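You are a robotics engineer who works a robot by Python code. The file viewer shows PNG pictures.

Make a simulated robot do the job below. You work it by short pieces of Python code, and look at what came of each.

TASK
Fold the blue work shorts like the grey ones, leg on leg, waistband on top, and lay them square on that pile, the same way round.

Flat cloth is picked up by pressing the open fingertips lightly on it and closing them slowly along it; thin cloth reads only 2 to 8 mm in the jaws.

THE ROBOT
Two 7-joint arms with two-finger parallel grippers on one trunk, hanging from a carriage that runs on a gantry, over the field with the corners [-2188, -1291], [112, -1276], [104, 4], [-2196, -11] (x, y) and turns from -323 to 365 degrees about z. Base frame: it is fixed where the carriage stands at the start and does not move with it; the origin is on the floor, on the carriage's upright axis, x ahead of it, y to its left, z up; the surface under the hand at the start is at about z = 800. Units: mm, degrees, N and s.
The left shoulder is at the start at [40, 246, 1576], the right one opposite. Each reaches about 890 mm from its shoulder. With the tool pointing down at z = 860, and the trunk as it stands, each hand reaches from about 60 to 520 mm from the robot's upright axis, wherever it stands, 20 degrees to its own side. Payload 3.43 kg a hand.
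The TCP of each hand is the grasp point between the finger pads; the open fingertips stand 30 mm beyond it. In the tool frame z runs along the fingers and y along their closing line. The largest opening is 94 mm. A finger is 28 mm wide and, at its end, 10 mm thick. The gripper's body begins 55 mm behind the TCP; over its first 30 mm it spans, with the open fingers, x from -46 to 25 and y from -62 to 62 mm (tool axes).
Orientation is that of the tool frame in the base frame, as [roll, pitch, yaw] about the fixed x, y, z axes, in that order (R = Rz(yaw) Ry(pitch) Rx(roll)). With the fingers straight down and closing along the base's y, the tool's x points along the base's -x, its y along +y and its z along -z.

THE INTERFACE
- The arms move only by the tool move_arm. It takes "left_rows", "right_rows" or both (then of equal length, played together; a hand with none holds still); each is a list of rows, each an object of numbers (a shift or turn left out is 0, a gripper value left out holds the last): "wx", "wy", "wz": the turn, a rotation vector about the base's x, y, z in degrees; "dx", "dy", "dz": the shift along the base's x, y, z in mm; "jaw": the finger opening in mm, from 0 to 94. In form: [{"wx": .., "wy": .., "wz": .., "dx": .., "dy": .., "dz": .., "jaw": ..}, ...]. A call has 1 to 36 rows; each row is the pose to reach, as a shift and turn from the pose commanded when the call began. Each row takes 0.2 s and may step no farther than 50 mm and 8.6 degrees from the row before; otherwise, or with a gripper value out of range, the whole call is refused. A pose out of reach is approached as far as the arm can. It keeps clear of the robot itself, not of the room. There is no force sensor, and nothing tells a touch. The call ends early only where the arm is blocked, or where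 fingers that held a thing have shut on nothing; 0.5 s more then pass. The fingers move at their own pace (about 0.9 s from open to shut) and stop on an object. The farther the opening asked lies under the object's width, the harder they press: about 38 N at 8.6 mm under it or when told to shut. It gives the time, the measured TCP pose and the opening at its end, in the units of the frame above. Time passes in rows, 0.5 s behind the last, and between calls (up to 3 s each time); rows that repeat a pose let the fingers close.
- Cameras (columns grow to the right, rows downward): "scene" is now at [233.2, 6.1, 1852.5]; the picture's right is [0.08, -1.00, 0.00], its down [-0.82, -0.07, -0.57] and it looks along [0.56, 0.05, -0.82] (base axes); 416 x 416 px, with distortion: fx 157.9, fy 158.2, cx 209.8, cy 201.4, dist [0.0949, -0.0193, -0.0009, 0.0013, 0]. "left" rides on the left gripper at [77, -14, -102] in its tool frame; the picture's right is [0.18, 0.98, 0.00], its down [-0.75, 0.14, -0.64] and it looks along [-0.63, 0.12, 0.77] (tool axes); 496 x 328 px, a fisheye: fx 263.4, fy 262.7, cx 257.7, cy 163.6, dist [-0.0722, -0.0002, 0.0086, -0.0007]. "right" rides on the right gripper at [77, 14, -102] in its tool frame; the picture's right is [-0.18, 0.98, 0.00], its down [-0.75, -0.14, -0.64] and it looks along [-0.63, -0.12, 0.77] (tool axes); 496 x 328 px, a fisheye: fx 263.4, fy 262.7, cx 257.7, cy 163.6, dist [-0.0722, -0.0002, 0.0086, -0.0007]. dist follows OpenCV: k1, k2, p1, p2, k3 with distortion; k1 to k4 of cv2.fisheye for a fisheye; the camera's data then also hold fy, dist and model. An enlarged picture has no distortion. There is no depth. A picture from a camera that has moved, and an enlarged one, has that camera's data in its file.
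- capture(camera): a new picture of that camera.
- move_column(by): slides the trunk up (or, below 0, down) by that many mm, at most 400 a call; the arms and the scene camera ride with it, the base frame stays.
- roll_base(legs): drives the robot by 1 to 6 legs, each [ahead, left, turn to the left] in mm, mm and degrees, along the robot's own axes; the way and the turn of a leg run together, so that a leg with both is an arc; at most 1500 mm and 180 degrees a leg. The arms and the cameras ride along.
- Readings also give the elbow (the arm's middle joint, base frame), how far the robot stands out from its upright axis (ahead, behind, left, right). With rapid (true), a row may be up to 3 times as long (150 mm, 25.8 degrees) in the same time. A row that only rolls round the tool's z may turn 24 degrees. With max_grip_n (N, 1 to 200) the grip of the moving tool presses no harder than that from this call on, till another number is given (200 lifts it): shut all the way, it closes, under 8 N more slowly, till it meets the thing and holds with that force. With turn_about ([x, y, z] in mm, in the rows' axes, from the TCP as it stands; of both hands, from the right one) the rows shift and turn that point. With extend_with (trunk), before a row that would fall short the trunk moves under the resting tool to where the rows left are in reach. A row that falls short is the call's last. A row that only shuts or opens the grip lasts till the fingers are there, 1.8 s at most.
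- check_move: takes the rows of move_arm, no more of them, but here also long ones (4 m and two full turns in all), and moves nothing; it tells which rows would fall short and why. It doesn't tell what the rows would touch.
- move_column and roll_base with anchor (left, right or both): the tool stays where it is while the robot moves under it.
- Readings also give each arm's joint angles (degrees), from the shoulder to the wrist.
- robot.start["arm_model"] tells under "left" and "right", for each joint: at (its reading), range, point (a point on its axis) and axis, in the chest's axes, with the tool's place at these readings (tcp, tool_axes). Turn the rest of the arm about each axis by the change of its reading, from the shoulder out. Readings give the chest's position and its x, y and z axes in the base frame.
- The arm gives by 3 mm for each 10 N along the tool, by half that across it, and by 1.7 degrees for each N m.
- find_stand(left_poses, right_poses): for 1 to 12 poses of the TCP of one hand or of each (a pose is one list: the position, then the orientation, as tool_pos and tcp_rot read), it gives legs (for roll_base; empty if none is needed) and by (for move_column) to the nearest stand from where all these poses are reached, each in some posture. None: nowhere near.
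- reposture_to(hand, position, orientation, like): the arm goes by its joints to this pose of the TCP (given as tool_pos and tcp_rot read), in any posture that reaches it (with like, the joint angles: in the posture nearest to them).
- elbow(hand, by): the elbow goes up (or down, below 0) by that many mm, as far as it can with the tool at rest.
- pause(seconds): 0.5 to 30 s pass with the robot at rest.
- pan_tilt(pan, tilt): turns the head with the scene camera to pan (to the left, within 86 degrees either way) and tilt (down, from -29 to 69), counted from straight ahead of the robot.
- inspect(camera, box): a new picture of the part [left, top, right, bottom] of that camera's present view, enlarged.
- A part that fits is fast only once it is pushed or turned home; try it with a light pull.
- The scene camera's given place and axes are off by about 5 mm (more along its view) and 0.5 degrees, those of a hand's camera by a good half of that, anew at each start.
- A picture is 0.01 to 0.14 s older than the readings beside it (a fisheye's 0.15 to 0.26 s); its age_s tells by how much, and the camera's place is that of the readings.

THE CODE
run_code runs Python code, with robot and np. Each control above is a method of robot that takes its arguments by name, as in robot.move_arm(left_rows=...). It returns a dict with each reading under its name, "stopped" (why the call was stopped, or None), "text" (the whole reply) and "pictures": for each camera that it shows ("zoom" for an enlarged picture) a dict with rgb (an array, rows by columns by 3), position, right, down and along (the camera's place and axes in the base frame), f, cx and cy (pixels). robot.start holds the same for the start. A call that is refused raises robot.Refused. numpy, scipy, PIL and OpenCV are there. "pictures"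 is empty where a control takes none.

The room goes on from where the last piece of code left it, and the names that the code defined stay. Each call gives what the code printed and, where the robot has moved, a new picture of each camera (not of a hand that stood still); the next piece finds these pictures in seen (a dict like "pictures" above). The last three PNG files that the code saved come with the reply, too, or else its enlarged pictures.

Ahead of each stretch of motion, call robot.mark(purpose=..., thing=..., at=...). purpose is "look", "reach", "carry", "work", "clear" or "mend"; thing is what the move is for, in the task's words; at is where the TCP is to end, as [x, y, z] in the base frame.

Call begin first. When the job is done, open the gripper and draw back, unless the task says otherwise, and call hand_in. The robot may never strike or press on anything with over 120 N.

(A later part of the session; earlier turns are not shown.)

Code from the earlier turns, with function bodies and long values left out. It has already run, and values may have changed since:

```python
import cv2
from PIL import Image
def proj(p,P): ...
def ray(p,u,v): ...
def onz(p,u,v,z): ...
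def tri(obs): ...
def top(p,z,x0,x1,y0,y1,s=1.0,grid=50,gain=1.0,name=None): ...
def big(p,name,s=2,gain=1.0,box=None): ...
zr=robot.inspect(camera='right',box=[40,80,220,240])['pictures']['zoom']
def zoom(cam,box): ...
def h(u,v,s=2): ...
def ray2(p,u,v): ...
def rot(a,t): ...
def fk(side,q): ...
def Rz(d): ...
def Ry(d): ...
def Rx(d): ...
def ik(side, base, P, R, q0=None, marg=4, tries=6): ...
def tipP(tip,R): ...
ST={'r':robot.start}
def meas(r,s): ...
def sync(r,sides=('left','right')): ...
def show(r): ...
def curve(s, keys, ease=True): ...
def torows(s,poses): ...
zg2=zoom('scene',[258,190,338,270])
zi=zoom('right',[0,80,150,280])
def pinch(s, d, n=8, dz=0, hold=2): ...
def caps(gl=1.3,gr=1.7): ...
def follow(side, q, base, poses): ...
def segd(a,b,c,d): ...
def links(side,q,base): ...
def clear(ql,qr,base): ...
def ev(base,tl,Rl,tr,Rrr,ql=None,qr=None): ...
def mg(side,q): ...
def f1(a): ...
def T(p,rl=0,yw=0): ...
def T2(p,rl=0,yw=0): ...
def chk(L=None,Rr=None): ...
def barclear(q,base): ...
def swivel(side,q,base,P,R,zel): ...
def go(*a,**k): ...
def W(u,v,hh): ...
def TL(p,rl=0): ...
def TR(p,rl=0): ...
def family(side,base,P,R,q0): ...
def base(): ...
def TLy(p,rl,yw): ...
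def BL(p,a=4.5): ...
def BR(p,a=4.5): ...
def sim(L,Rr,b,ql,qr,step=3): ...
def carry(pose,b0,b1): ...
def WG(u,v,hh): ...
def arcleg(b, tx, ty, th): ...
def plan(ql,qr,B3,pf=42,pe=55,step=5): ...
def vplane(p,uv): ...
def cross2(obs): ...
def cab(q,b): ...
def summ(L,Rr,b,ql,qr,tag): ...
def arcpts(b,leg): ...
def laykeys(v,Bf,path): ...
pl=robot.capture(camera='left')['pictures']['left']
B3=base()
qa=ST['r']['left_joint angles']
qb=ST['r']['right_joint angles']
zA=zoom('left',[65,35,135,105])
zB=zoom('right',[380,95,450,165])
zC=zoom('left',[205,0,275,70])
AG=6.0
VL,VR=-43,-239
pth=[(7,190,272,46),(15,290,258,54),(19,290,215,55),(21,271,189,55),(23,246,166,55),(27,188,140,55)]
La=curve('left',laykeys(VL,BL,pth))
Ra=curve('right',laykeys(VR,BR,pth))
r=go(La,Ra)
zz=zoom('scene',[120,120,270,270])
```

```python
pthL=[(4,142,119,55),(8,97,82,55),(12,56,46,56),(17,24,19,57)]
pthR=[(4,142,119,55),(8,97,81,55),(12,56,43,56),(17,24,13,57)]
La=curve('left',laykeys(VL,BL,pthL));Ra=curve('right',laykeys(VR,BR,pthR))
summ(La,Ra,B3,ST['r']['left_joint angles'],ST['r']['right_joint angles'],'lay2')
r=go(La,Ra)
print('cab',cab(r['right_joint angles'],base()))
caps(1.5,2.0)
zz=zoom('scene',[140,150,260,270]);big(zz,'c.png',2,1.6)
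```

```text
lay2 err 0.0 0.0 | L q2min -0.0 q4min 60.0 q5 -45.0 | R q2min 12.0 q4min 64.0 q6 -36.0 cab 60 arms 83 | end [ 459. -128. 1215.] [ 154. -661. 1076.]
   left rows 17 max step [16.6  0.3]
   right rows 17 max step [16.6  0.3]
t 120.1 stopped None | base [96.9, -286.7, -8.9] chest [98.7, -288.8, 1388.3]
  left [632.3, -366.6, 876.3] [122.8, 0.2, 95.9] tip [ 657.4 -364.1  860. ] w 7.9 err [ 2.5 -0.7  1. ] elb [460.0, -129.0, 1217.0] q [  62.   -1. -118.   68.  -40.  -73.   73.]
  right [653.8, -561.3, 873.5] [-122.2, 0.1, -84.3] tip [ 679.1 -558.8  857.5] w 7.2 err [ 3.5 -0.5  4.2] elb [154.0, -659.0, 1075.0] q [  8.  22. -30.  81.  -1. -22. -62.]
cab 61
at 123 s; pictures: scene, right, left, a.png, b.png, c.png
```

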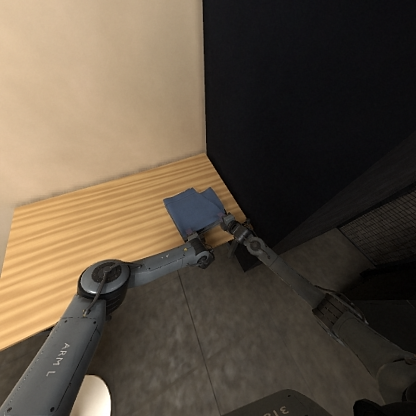

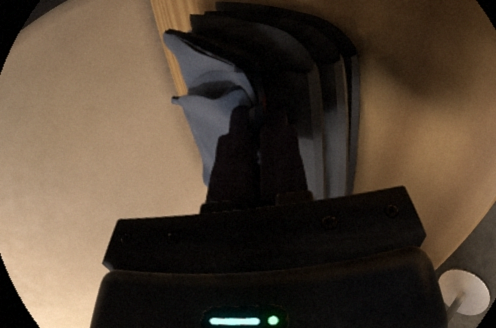

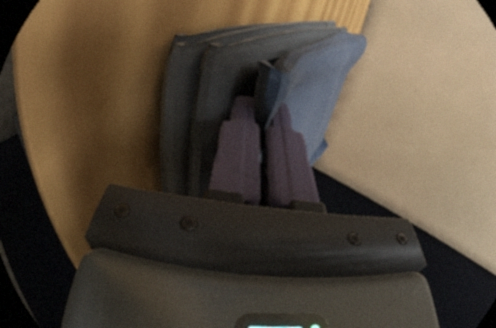

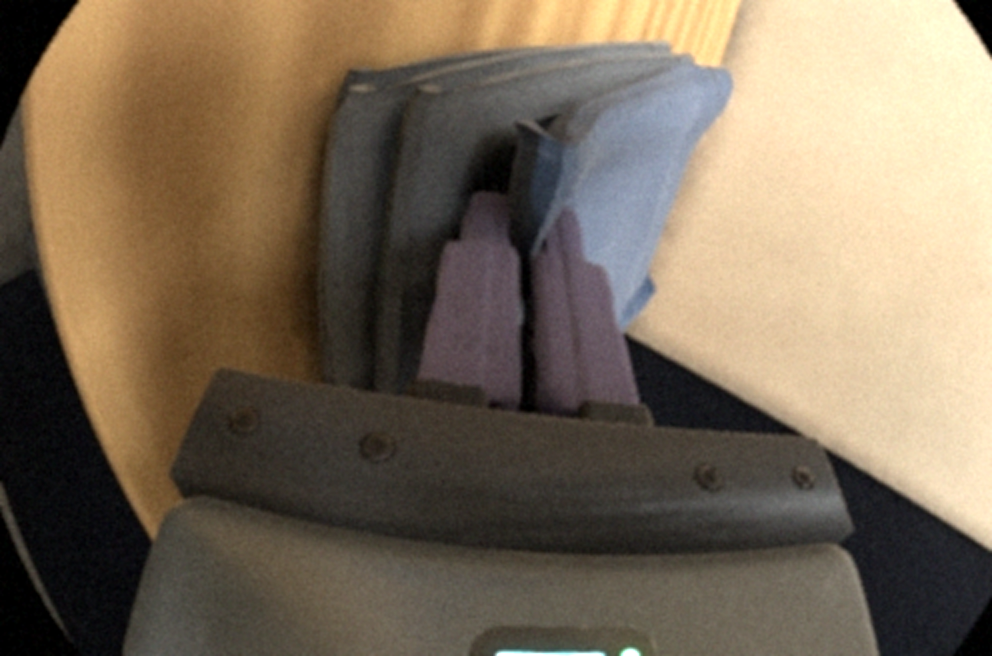

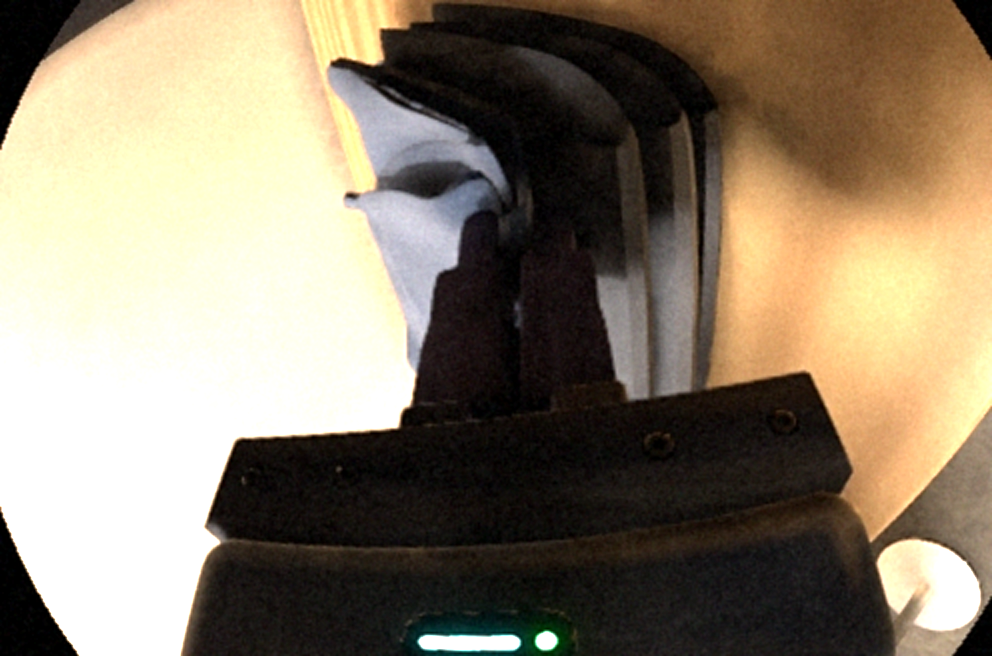

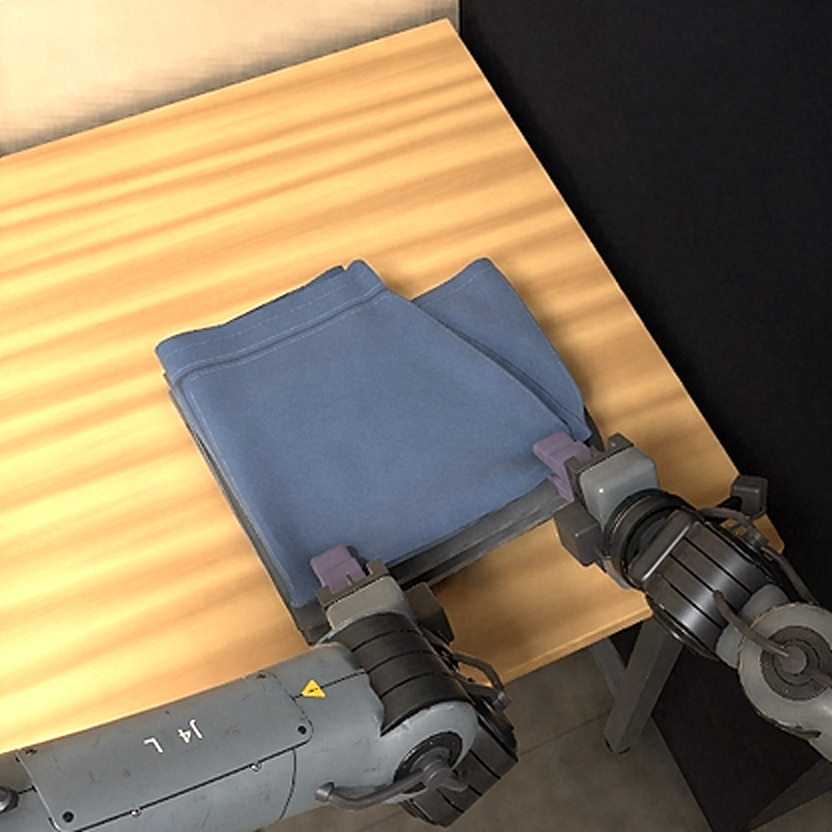

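```python
zz=zoom('scene',[155,178,235,258]);big(zz,'c.png',2,1.7)
im=top(zz,858,580,980,-680,-250,s=2.0,gain=1.7,grid=50)
# outline of the top grey pair as measured with the head camera earlier (z=843)
gp=np.array([onz(zg2,*h(u,v),841)[:2] for u,v in [(226,640),(100,191),(424,186),(450,245),(503,292),(636,288),(730,570),(768,630)]]);print(gp.round())
cv2.polylines(im,[np.c_[(-250-gp[:,1])*2,(980-gp[:,0])*2].astype(np.int32)],True,(255,80,80),1)
Image.fromarray(im).save('top.png')
big(zoom('left',[150,0,390,200]),'a.png',2,1.9)
```

```text
[[ 627. -330.]
 [ 893. -296.]
 [ 912. -490.]
 [ 872. -496.]
 [ 843. -519.]
 [ 852. -596.]
 [ 685. -596.]
 [ 654. -605.]]
at 125 s; pictures: c.png, top.png, a.png
```

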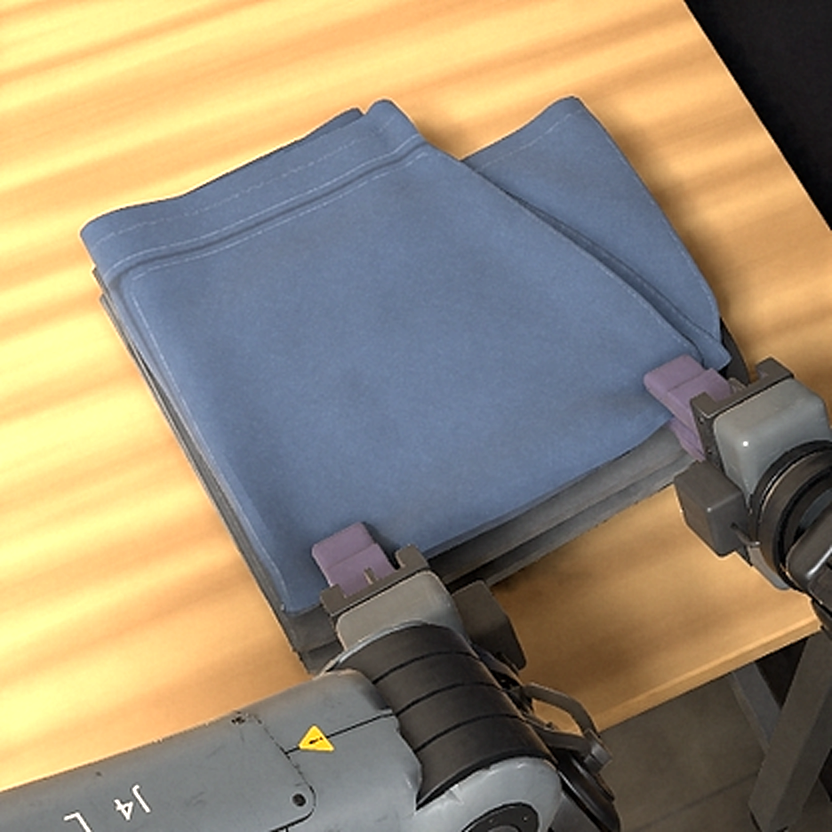

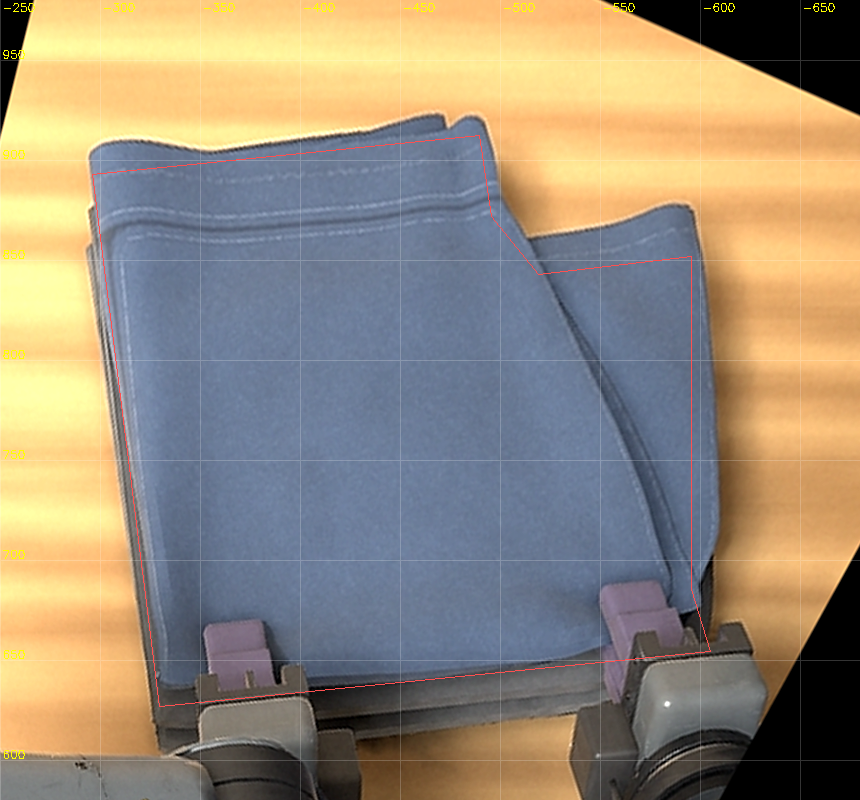

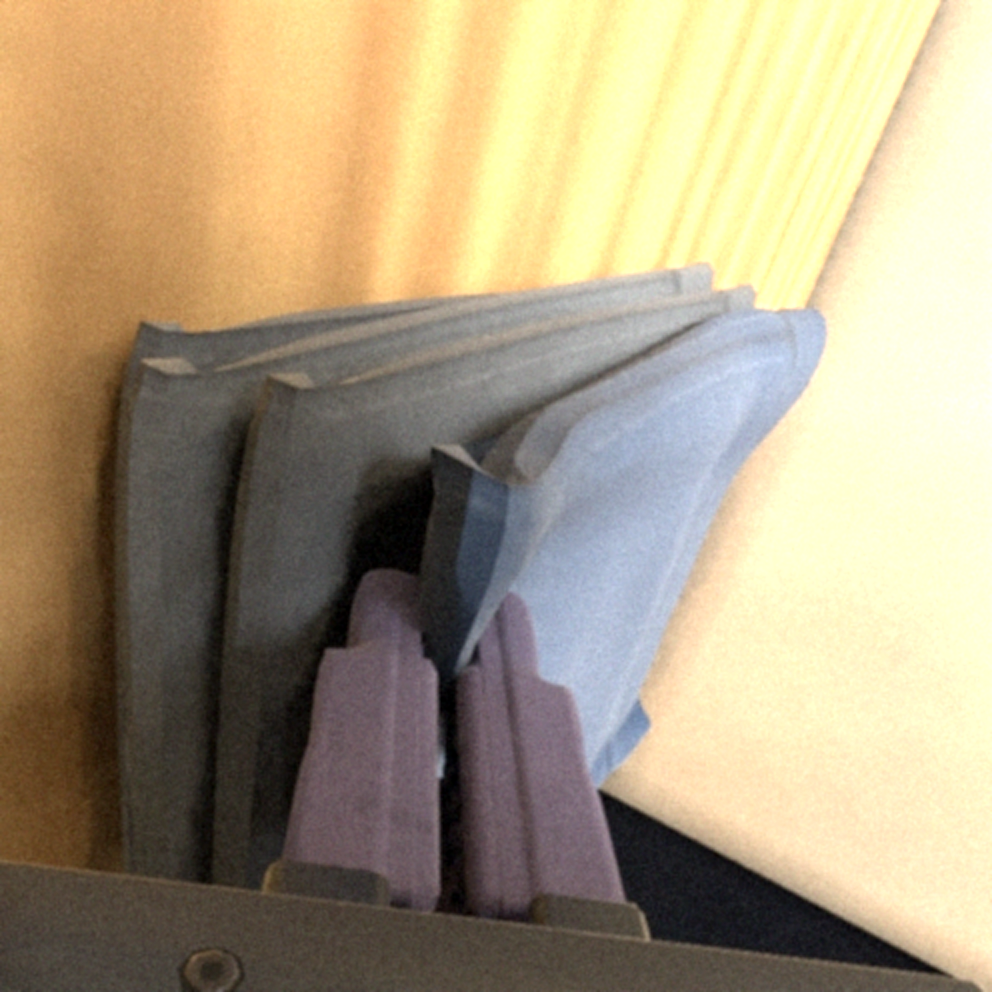

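```python
def rel(v,Bf,h0):
    return [(3,WG(17,v,h0),Bf(57,AG),None)]
La=curve('left',rel(VL,BL,22));Ra=curve('right',rel(VR,BR,21))
r=go(La,Ra)
robot.mark(purpose='clear',thing='blue work shorts on the pile',at=[560,-470,940])
def rel2(v,Bf,h0):
    return [(4,WG(23,v,h0+10.5),Bf(57,AG),33),(5,WG(23,v,h0+10.5),Bf(57,AG),33),(11,WG(-28,v,h0+13),Bf(57,AG),33),(17,WG(-55,v+12,h0+65),Bf(50,AG),33)]
La=curve('left',rel2(VL,BL,22));Ra=curve('right',rel2(VR,BR,21))
q1,q2=summ(La,Ra,B3,ST['r']['left_joint angles'],ST['r']['right_joint angles'],'clear')
r=go(La,Ra)
caps(1.5,2.0)
zz=zoom('scene',[155,178,235,258]);big(zz,'c.png',2,1.7)
```

```text
left rows 3 max step [3.7 0. ]
   right rows 3 max step [5.1 0. ]
t 125.7 stopped None | base [96.9, -286.8, -8.9] chest [98.0, -288.8, 1388.2]
  left [623.4, -366.9, 878.4] [122.9, 0.2, 95.9] tip [ 648.5 -364.4  862.1] w 7.9 err [ 0.5 -0.3  0.1] elb [459.0, -126.0, 1215.0] q [  62.    0. -116.   69.  -41.  -74.   74.]
  right [644.4, -562.1, 878.0] [-123.0, 0.0, -84.3] tip [ 669.4 -559.6  861.7] w 7.2 err [ 1.  -0.6  0.7] elb [146.0, -664.0, 1076.0] q [  7.  23. -30.  84.  -1. -24. -62.]
    clear err 0.0 0.0 | L q2min 0.0 q4min 69.0 q5 -59.0 | R q2min 23.0 q4min 84.0 q6 -43.0 cab 52 arms 84 | end [ 424.  -57. 1155.] [  91. -702. 1090.]
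   left rows 17 max step [14.4  1.7]
   right rows 17 max step [14.4  1.7]
t 129.6 stopped None | base [96.9, -286.7, -8.9] chest [97.7, -288.6, 1387.9]
  left [552.8, -361.5, 946.4] [130.2, 0.0, 95.8] tip [ 575.6 -359.2  927. ] w 33.5 err [0.6 0.5 0.1] elb [424.0, -60.0, 1155.0] q [ 46.  11. -84.  91. -62. -93.  67.]
  right [572.7, -557.4, 945.1] [-130.1, 0.0, -84.3] tip [ 595.5 -555.1  925.8] w 33.1 err [ 0.  -0.5 -0.2] elb [91.0, -702.0, 1090.0] q [ -2.  31. -26. 108.  -9. -44. -54.]
at 130 s; pictures: scene, right, left, a.png, b.png, c.png
```

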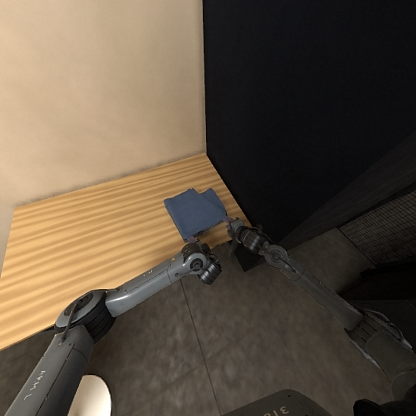

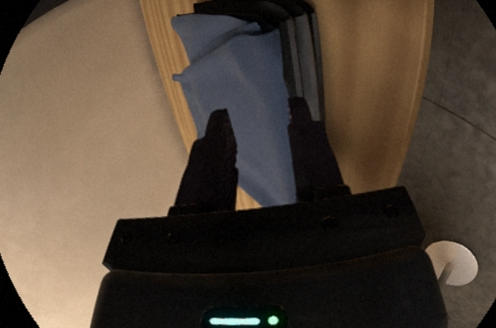

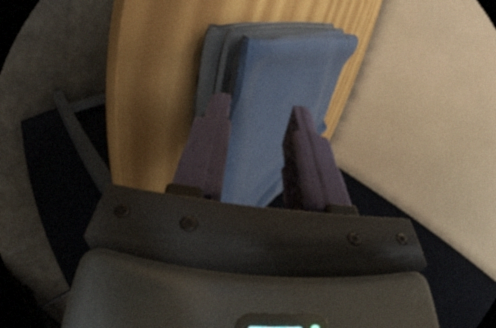

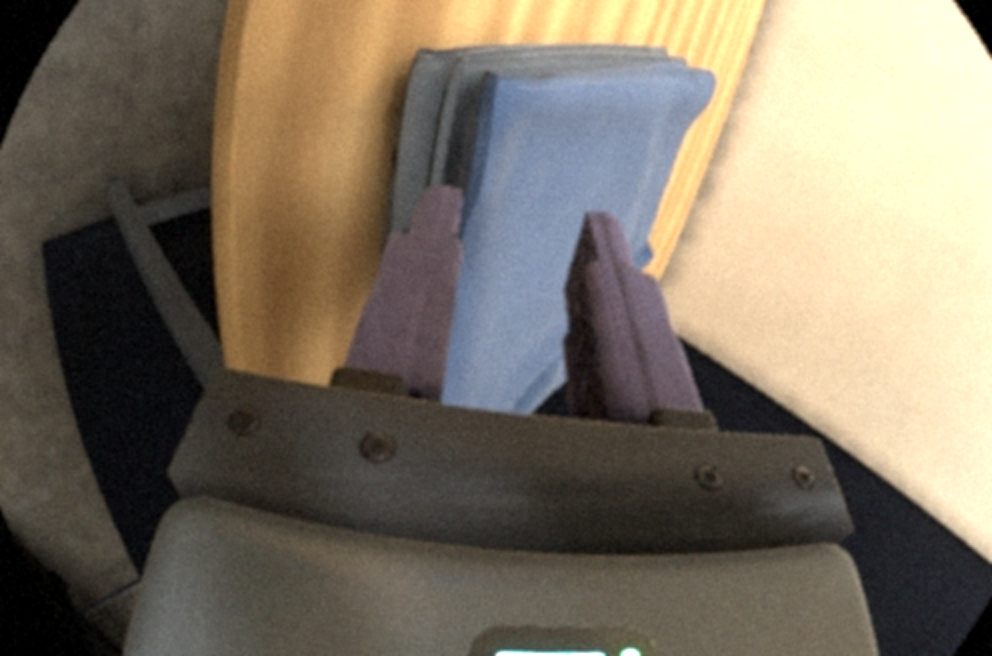

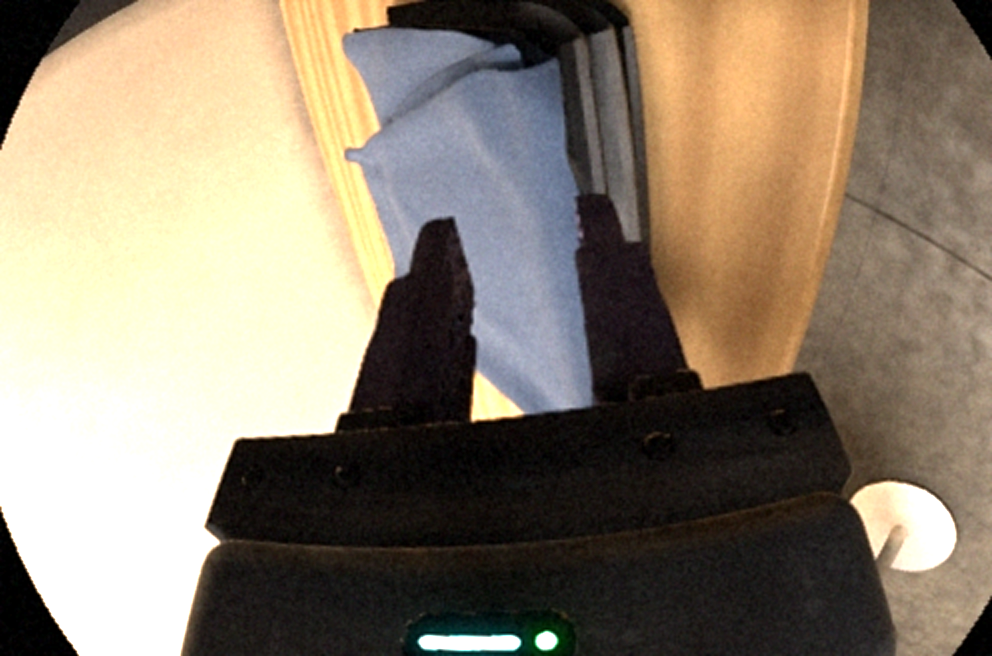

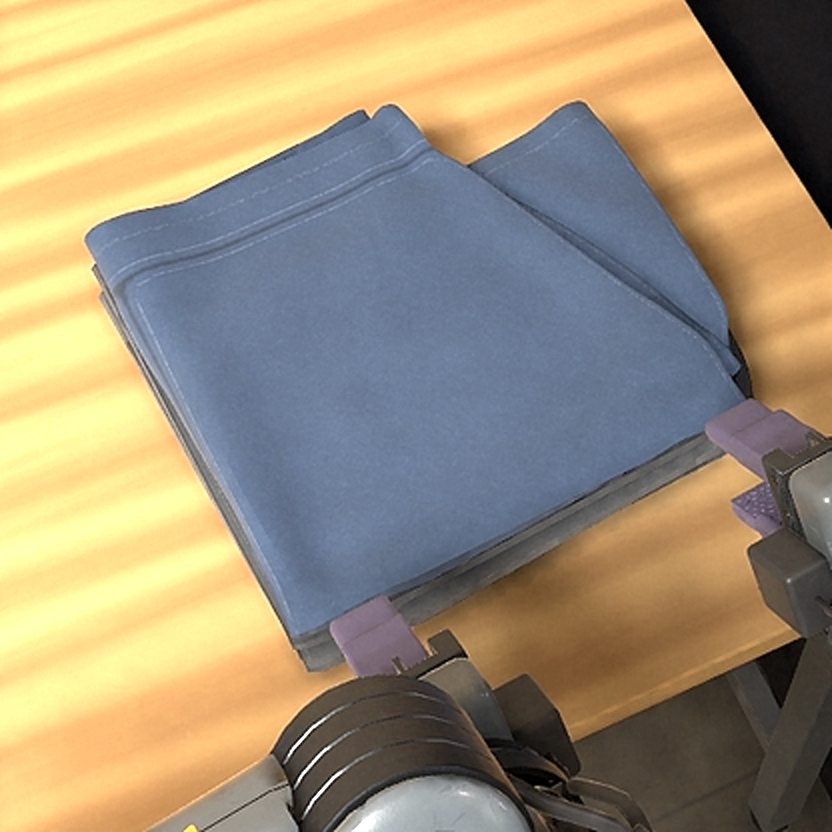

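```python
im=top(zz,862,580,980,-680,-250,s=2.0,gain=1.7,grid=50)
cv2.polylines(im,[np.c_[(-250-gp[:,1])*2,(980-gp[:,0])*2].astype(np.int32)],True,(255,80,80),1)
Image.fromarray(im).save('top.png')
zR=zoom('right',[160,0,330,120]);zL=zoom('left',[190,10,370,150])
g=lambda p,ga:(255*np.clip(p['rgb']/255.*1.3,0,1)**ga).astype(np.uint8)
Image.fromarray(cv2.resize(g(zR,0.5),None,fx=2,fy=2,interpolation=cv2.INTER_CUBIC)).save('b.png')
big(zL,'a.png',2,1.8)
```

```text
at 130 s; pictures: top.png, b.png, a.png
```

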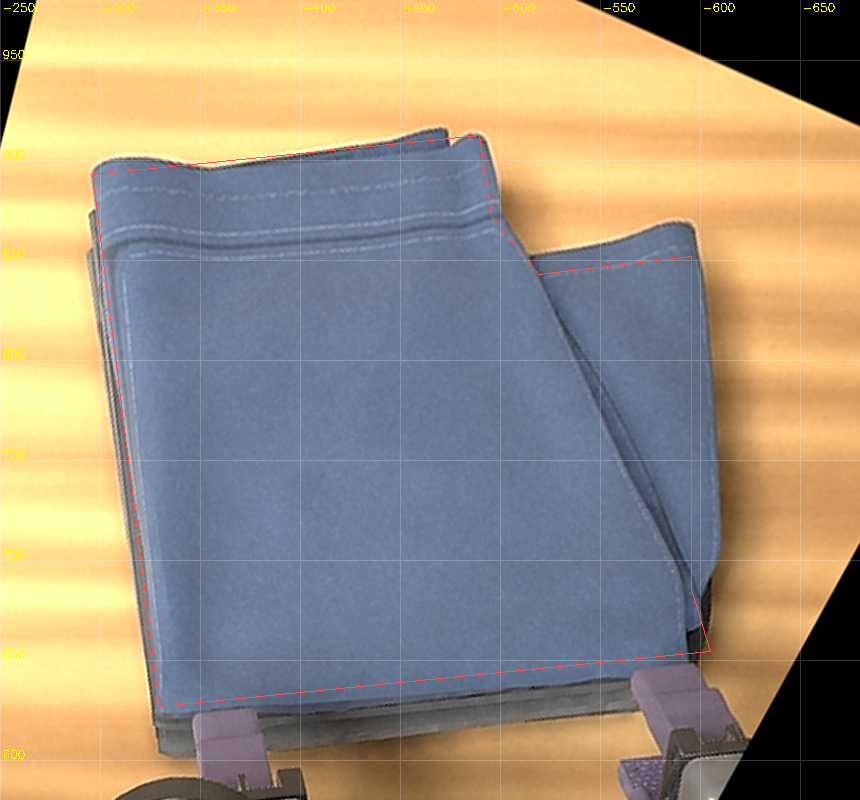

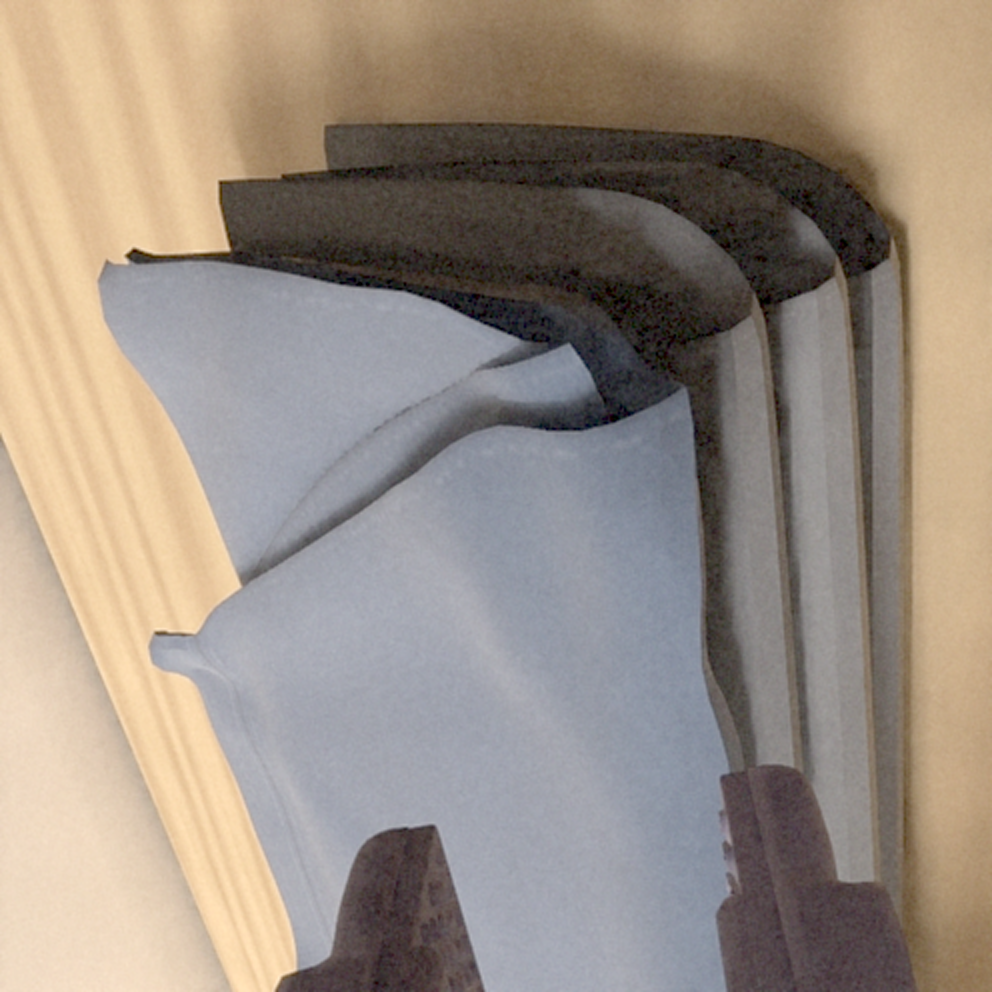

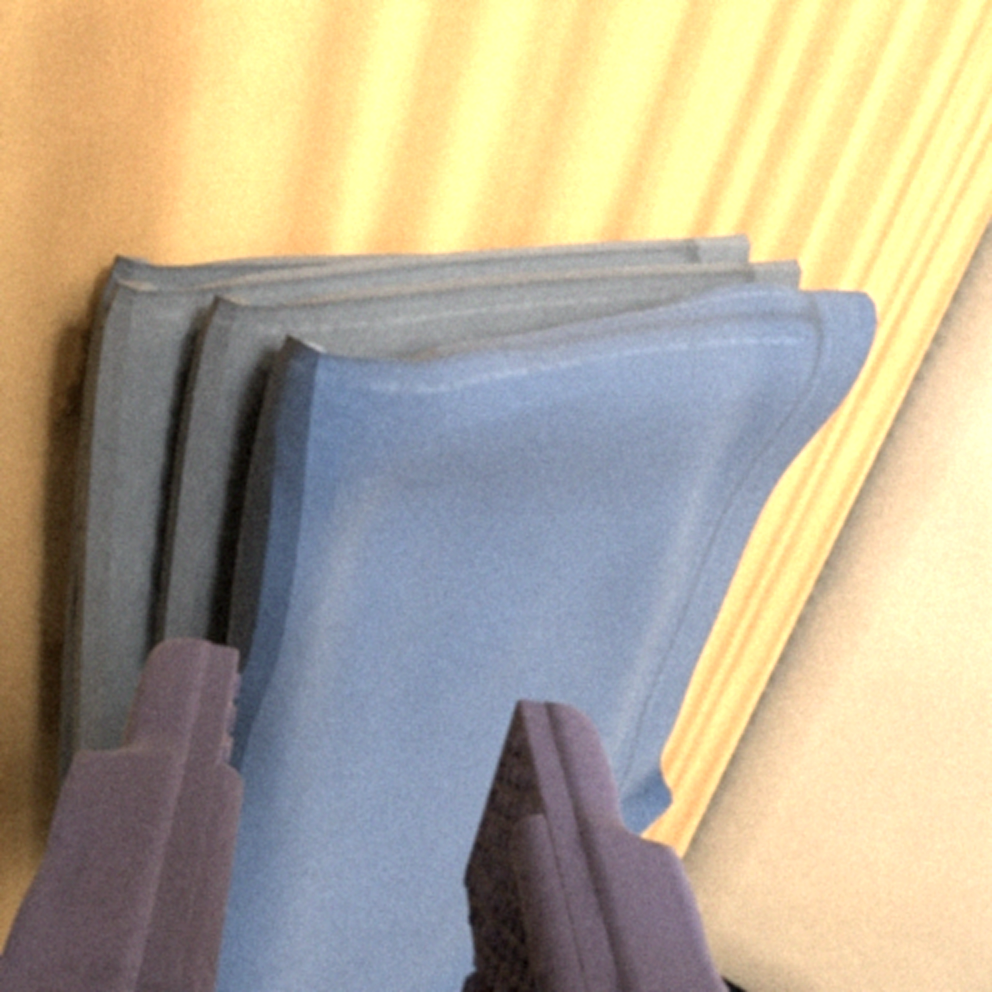

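```python
robot.mark(purpose='clear',thing='blue work shorts on the pile',at=[530,-450,1030])
La=curve('left',[(8,WG(-75,VL+30,170),BL(52,AG),94)]);Ra=curve('right',[(8,WG(-75,VR+30,170),BR(52,AG),94)])
summ(La,Ra,B3,ST['r']['left_joint angles'],ST['r']['right_joint angles'],'clear')
r=go(La,Ra)
zz2=zoom('scene',[155,178,235,258]);big(zz2,'c.png',2,1.7)
```

```text
clear err 0.0 0.0 | L q2min 11.0 q4min 92.0 q5 -64.0 | R q2min 31.0 q4min 109.0 q6 -53.0 cab 65 arms 85 | end [ 368.  -37. 1107.] [  80. -712. 1096.]
   left rows 8 max step [15.9  0.4]
   right rows 8 max step [16.1  0.4]
t 131.5 stopped None | base [96.9, -286.7, -8.9] chest [97.7, -288.8, 1387.5]
  left [529.9, -347.5, 1028.8] [127.9, -0.1, 95.9] tip [ 553.4 -345.  1010.4] w 94.0 err [ 0.1 -1.3  0.3] elb [368.0, -38.0, 1107.0] q [  31.   12.  -64.  108.  -63. -110.   48.]
  right [550.0, -541.8, 1028.8] [-128.3, -0.1, -84.3] tip [ 573.4 -539.5 1010.2] w 94.0 err [-0.2 -0.6  0.3] elb [80.0, -711.0, 1095.0] q [ -4.  33. -21. 123. -16. -54. -48.]
at 132 s; pictures: scene, right, left, c.png
```

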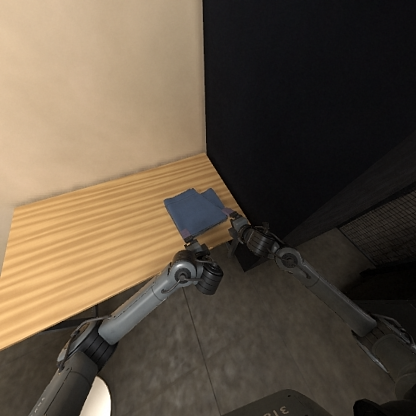

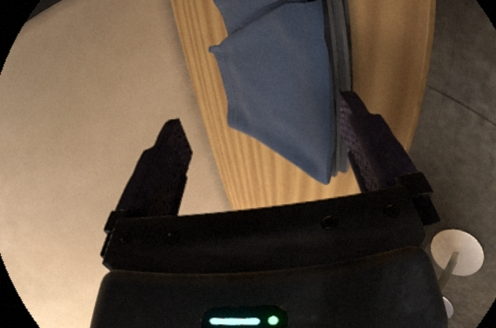

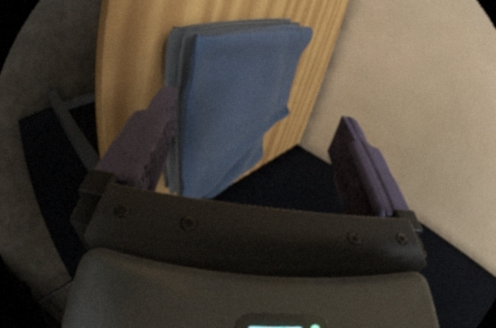

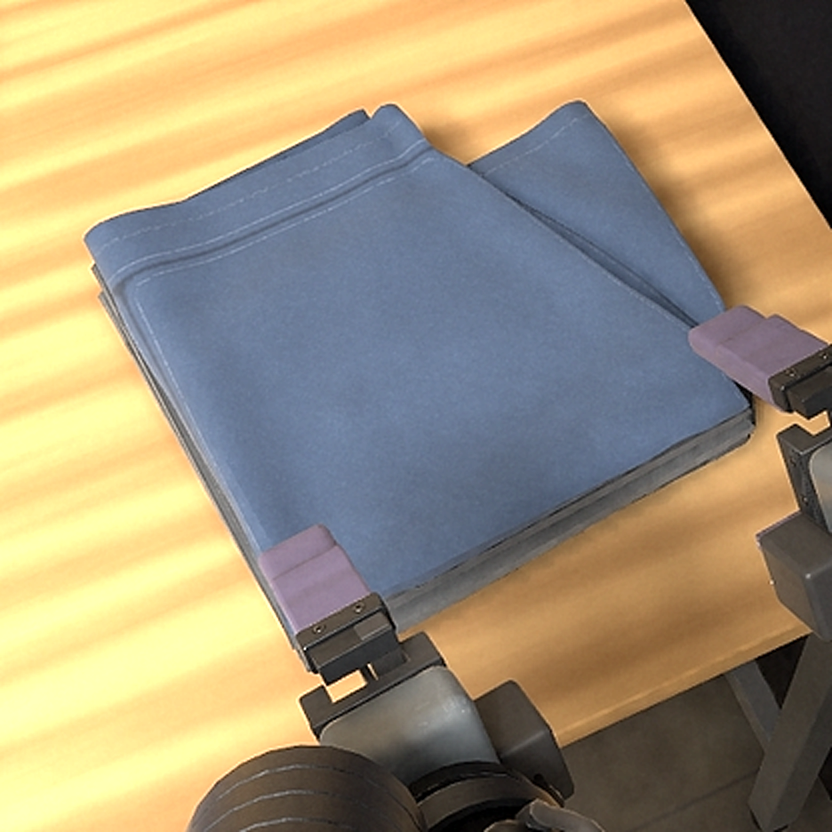

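Request:
hand_in()

```text
Handed in.
```

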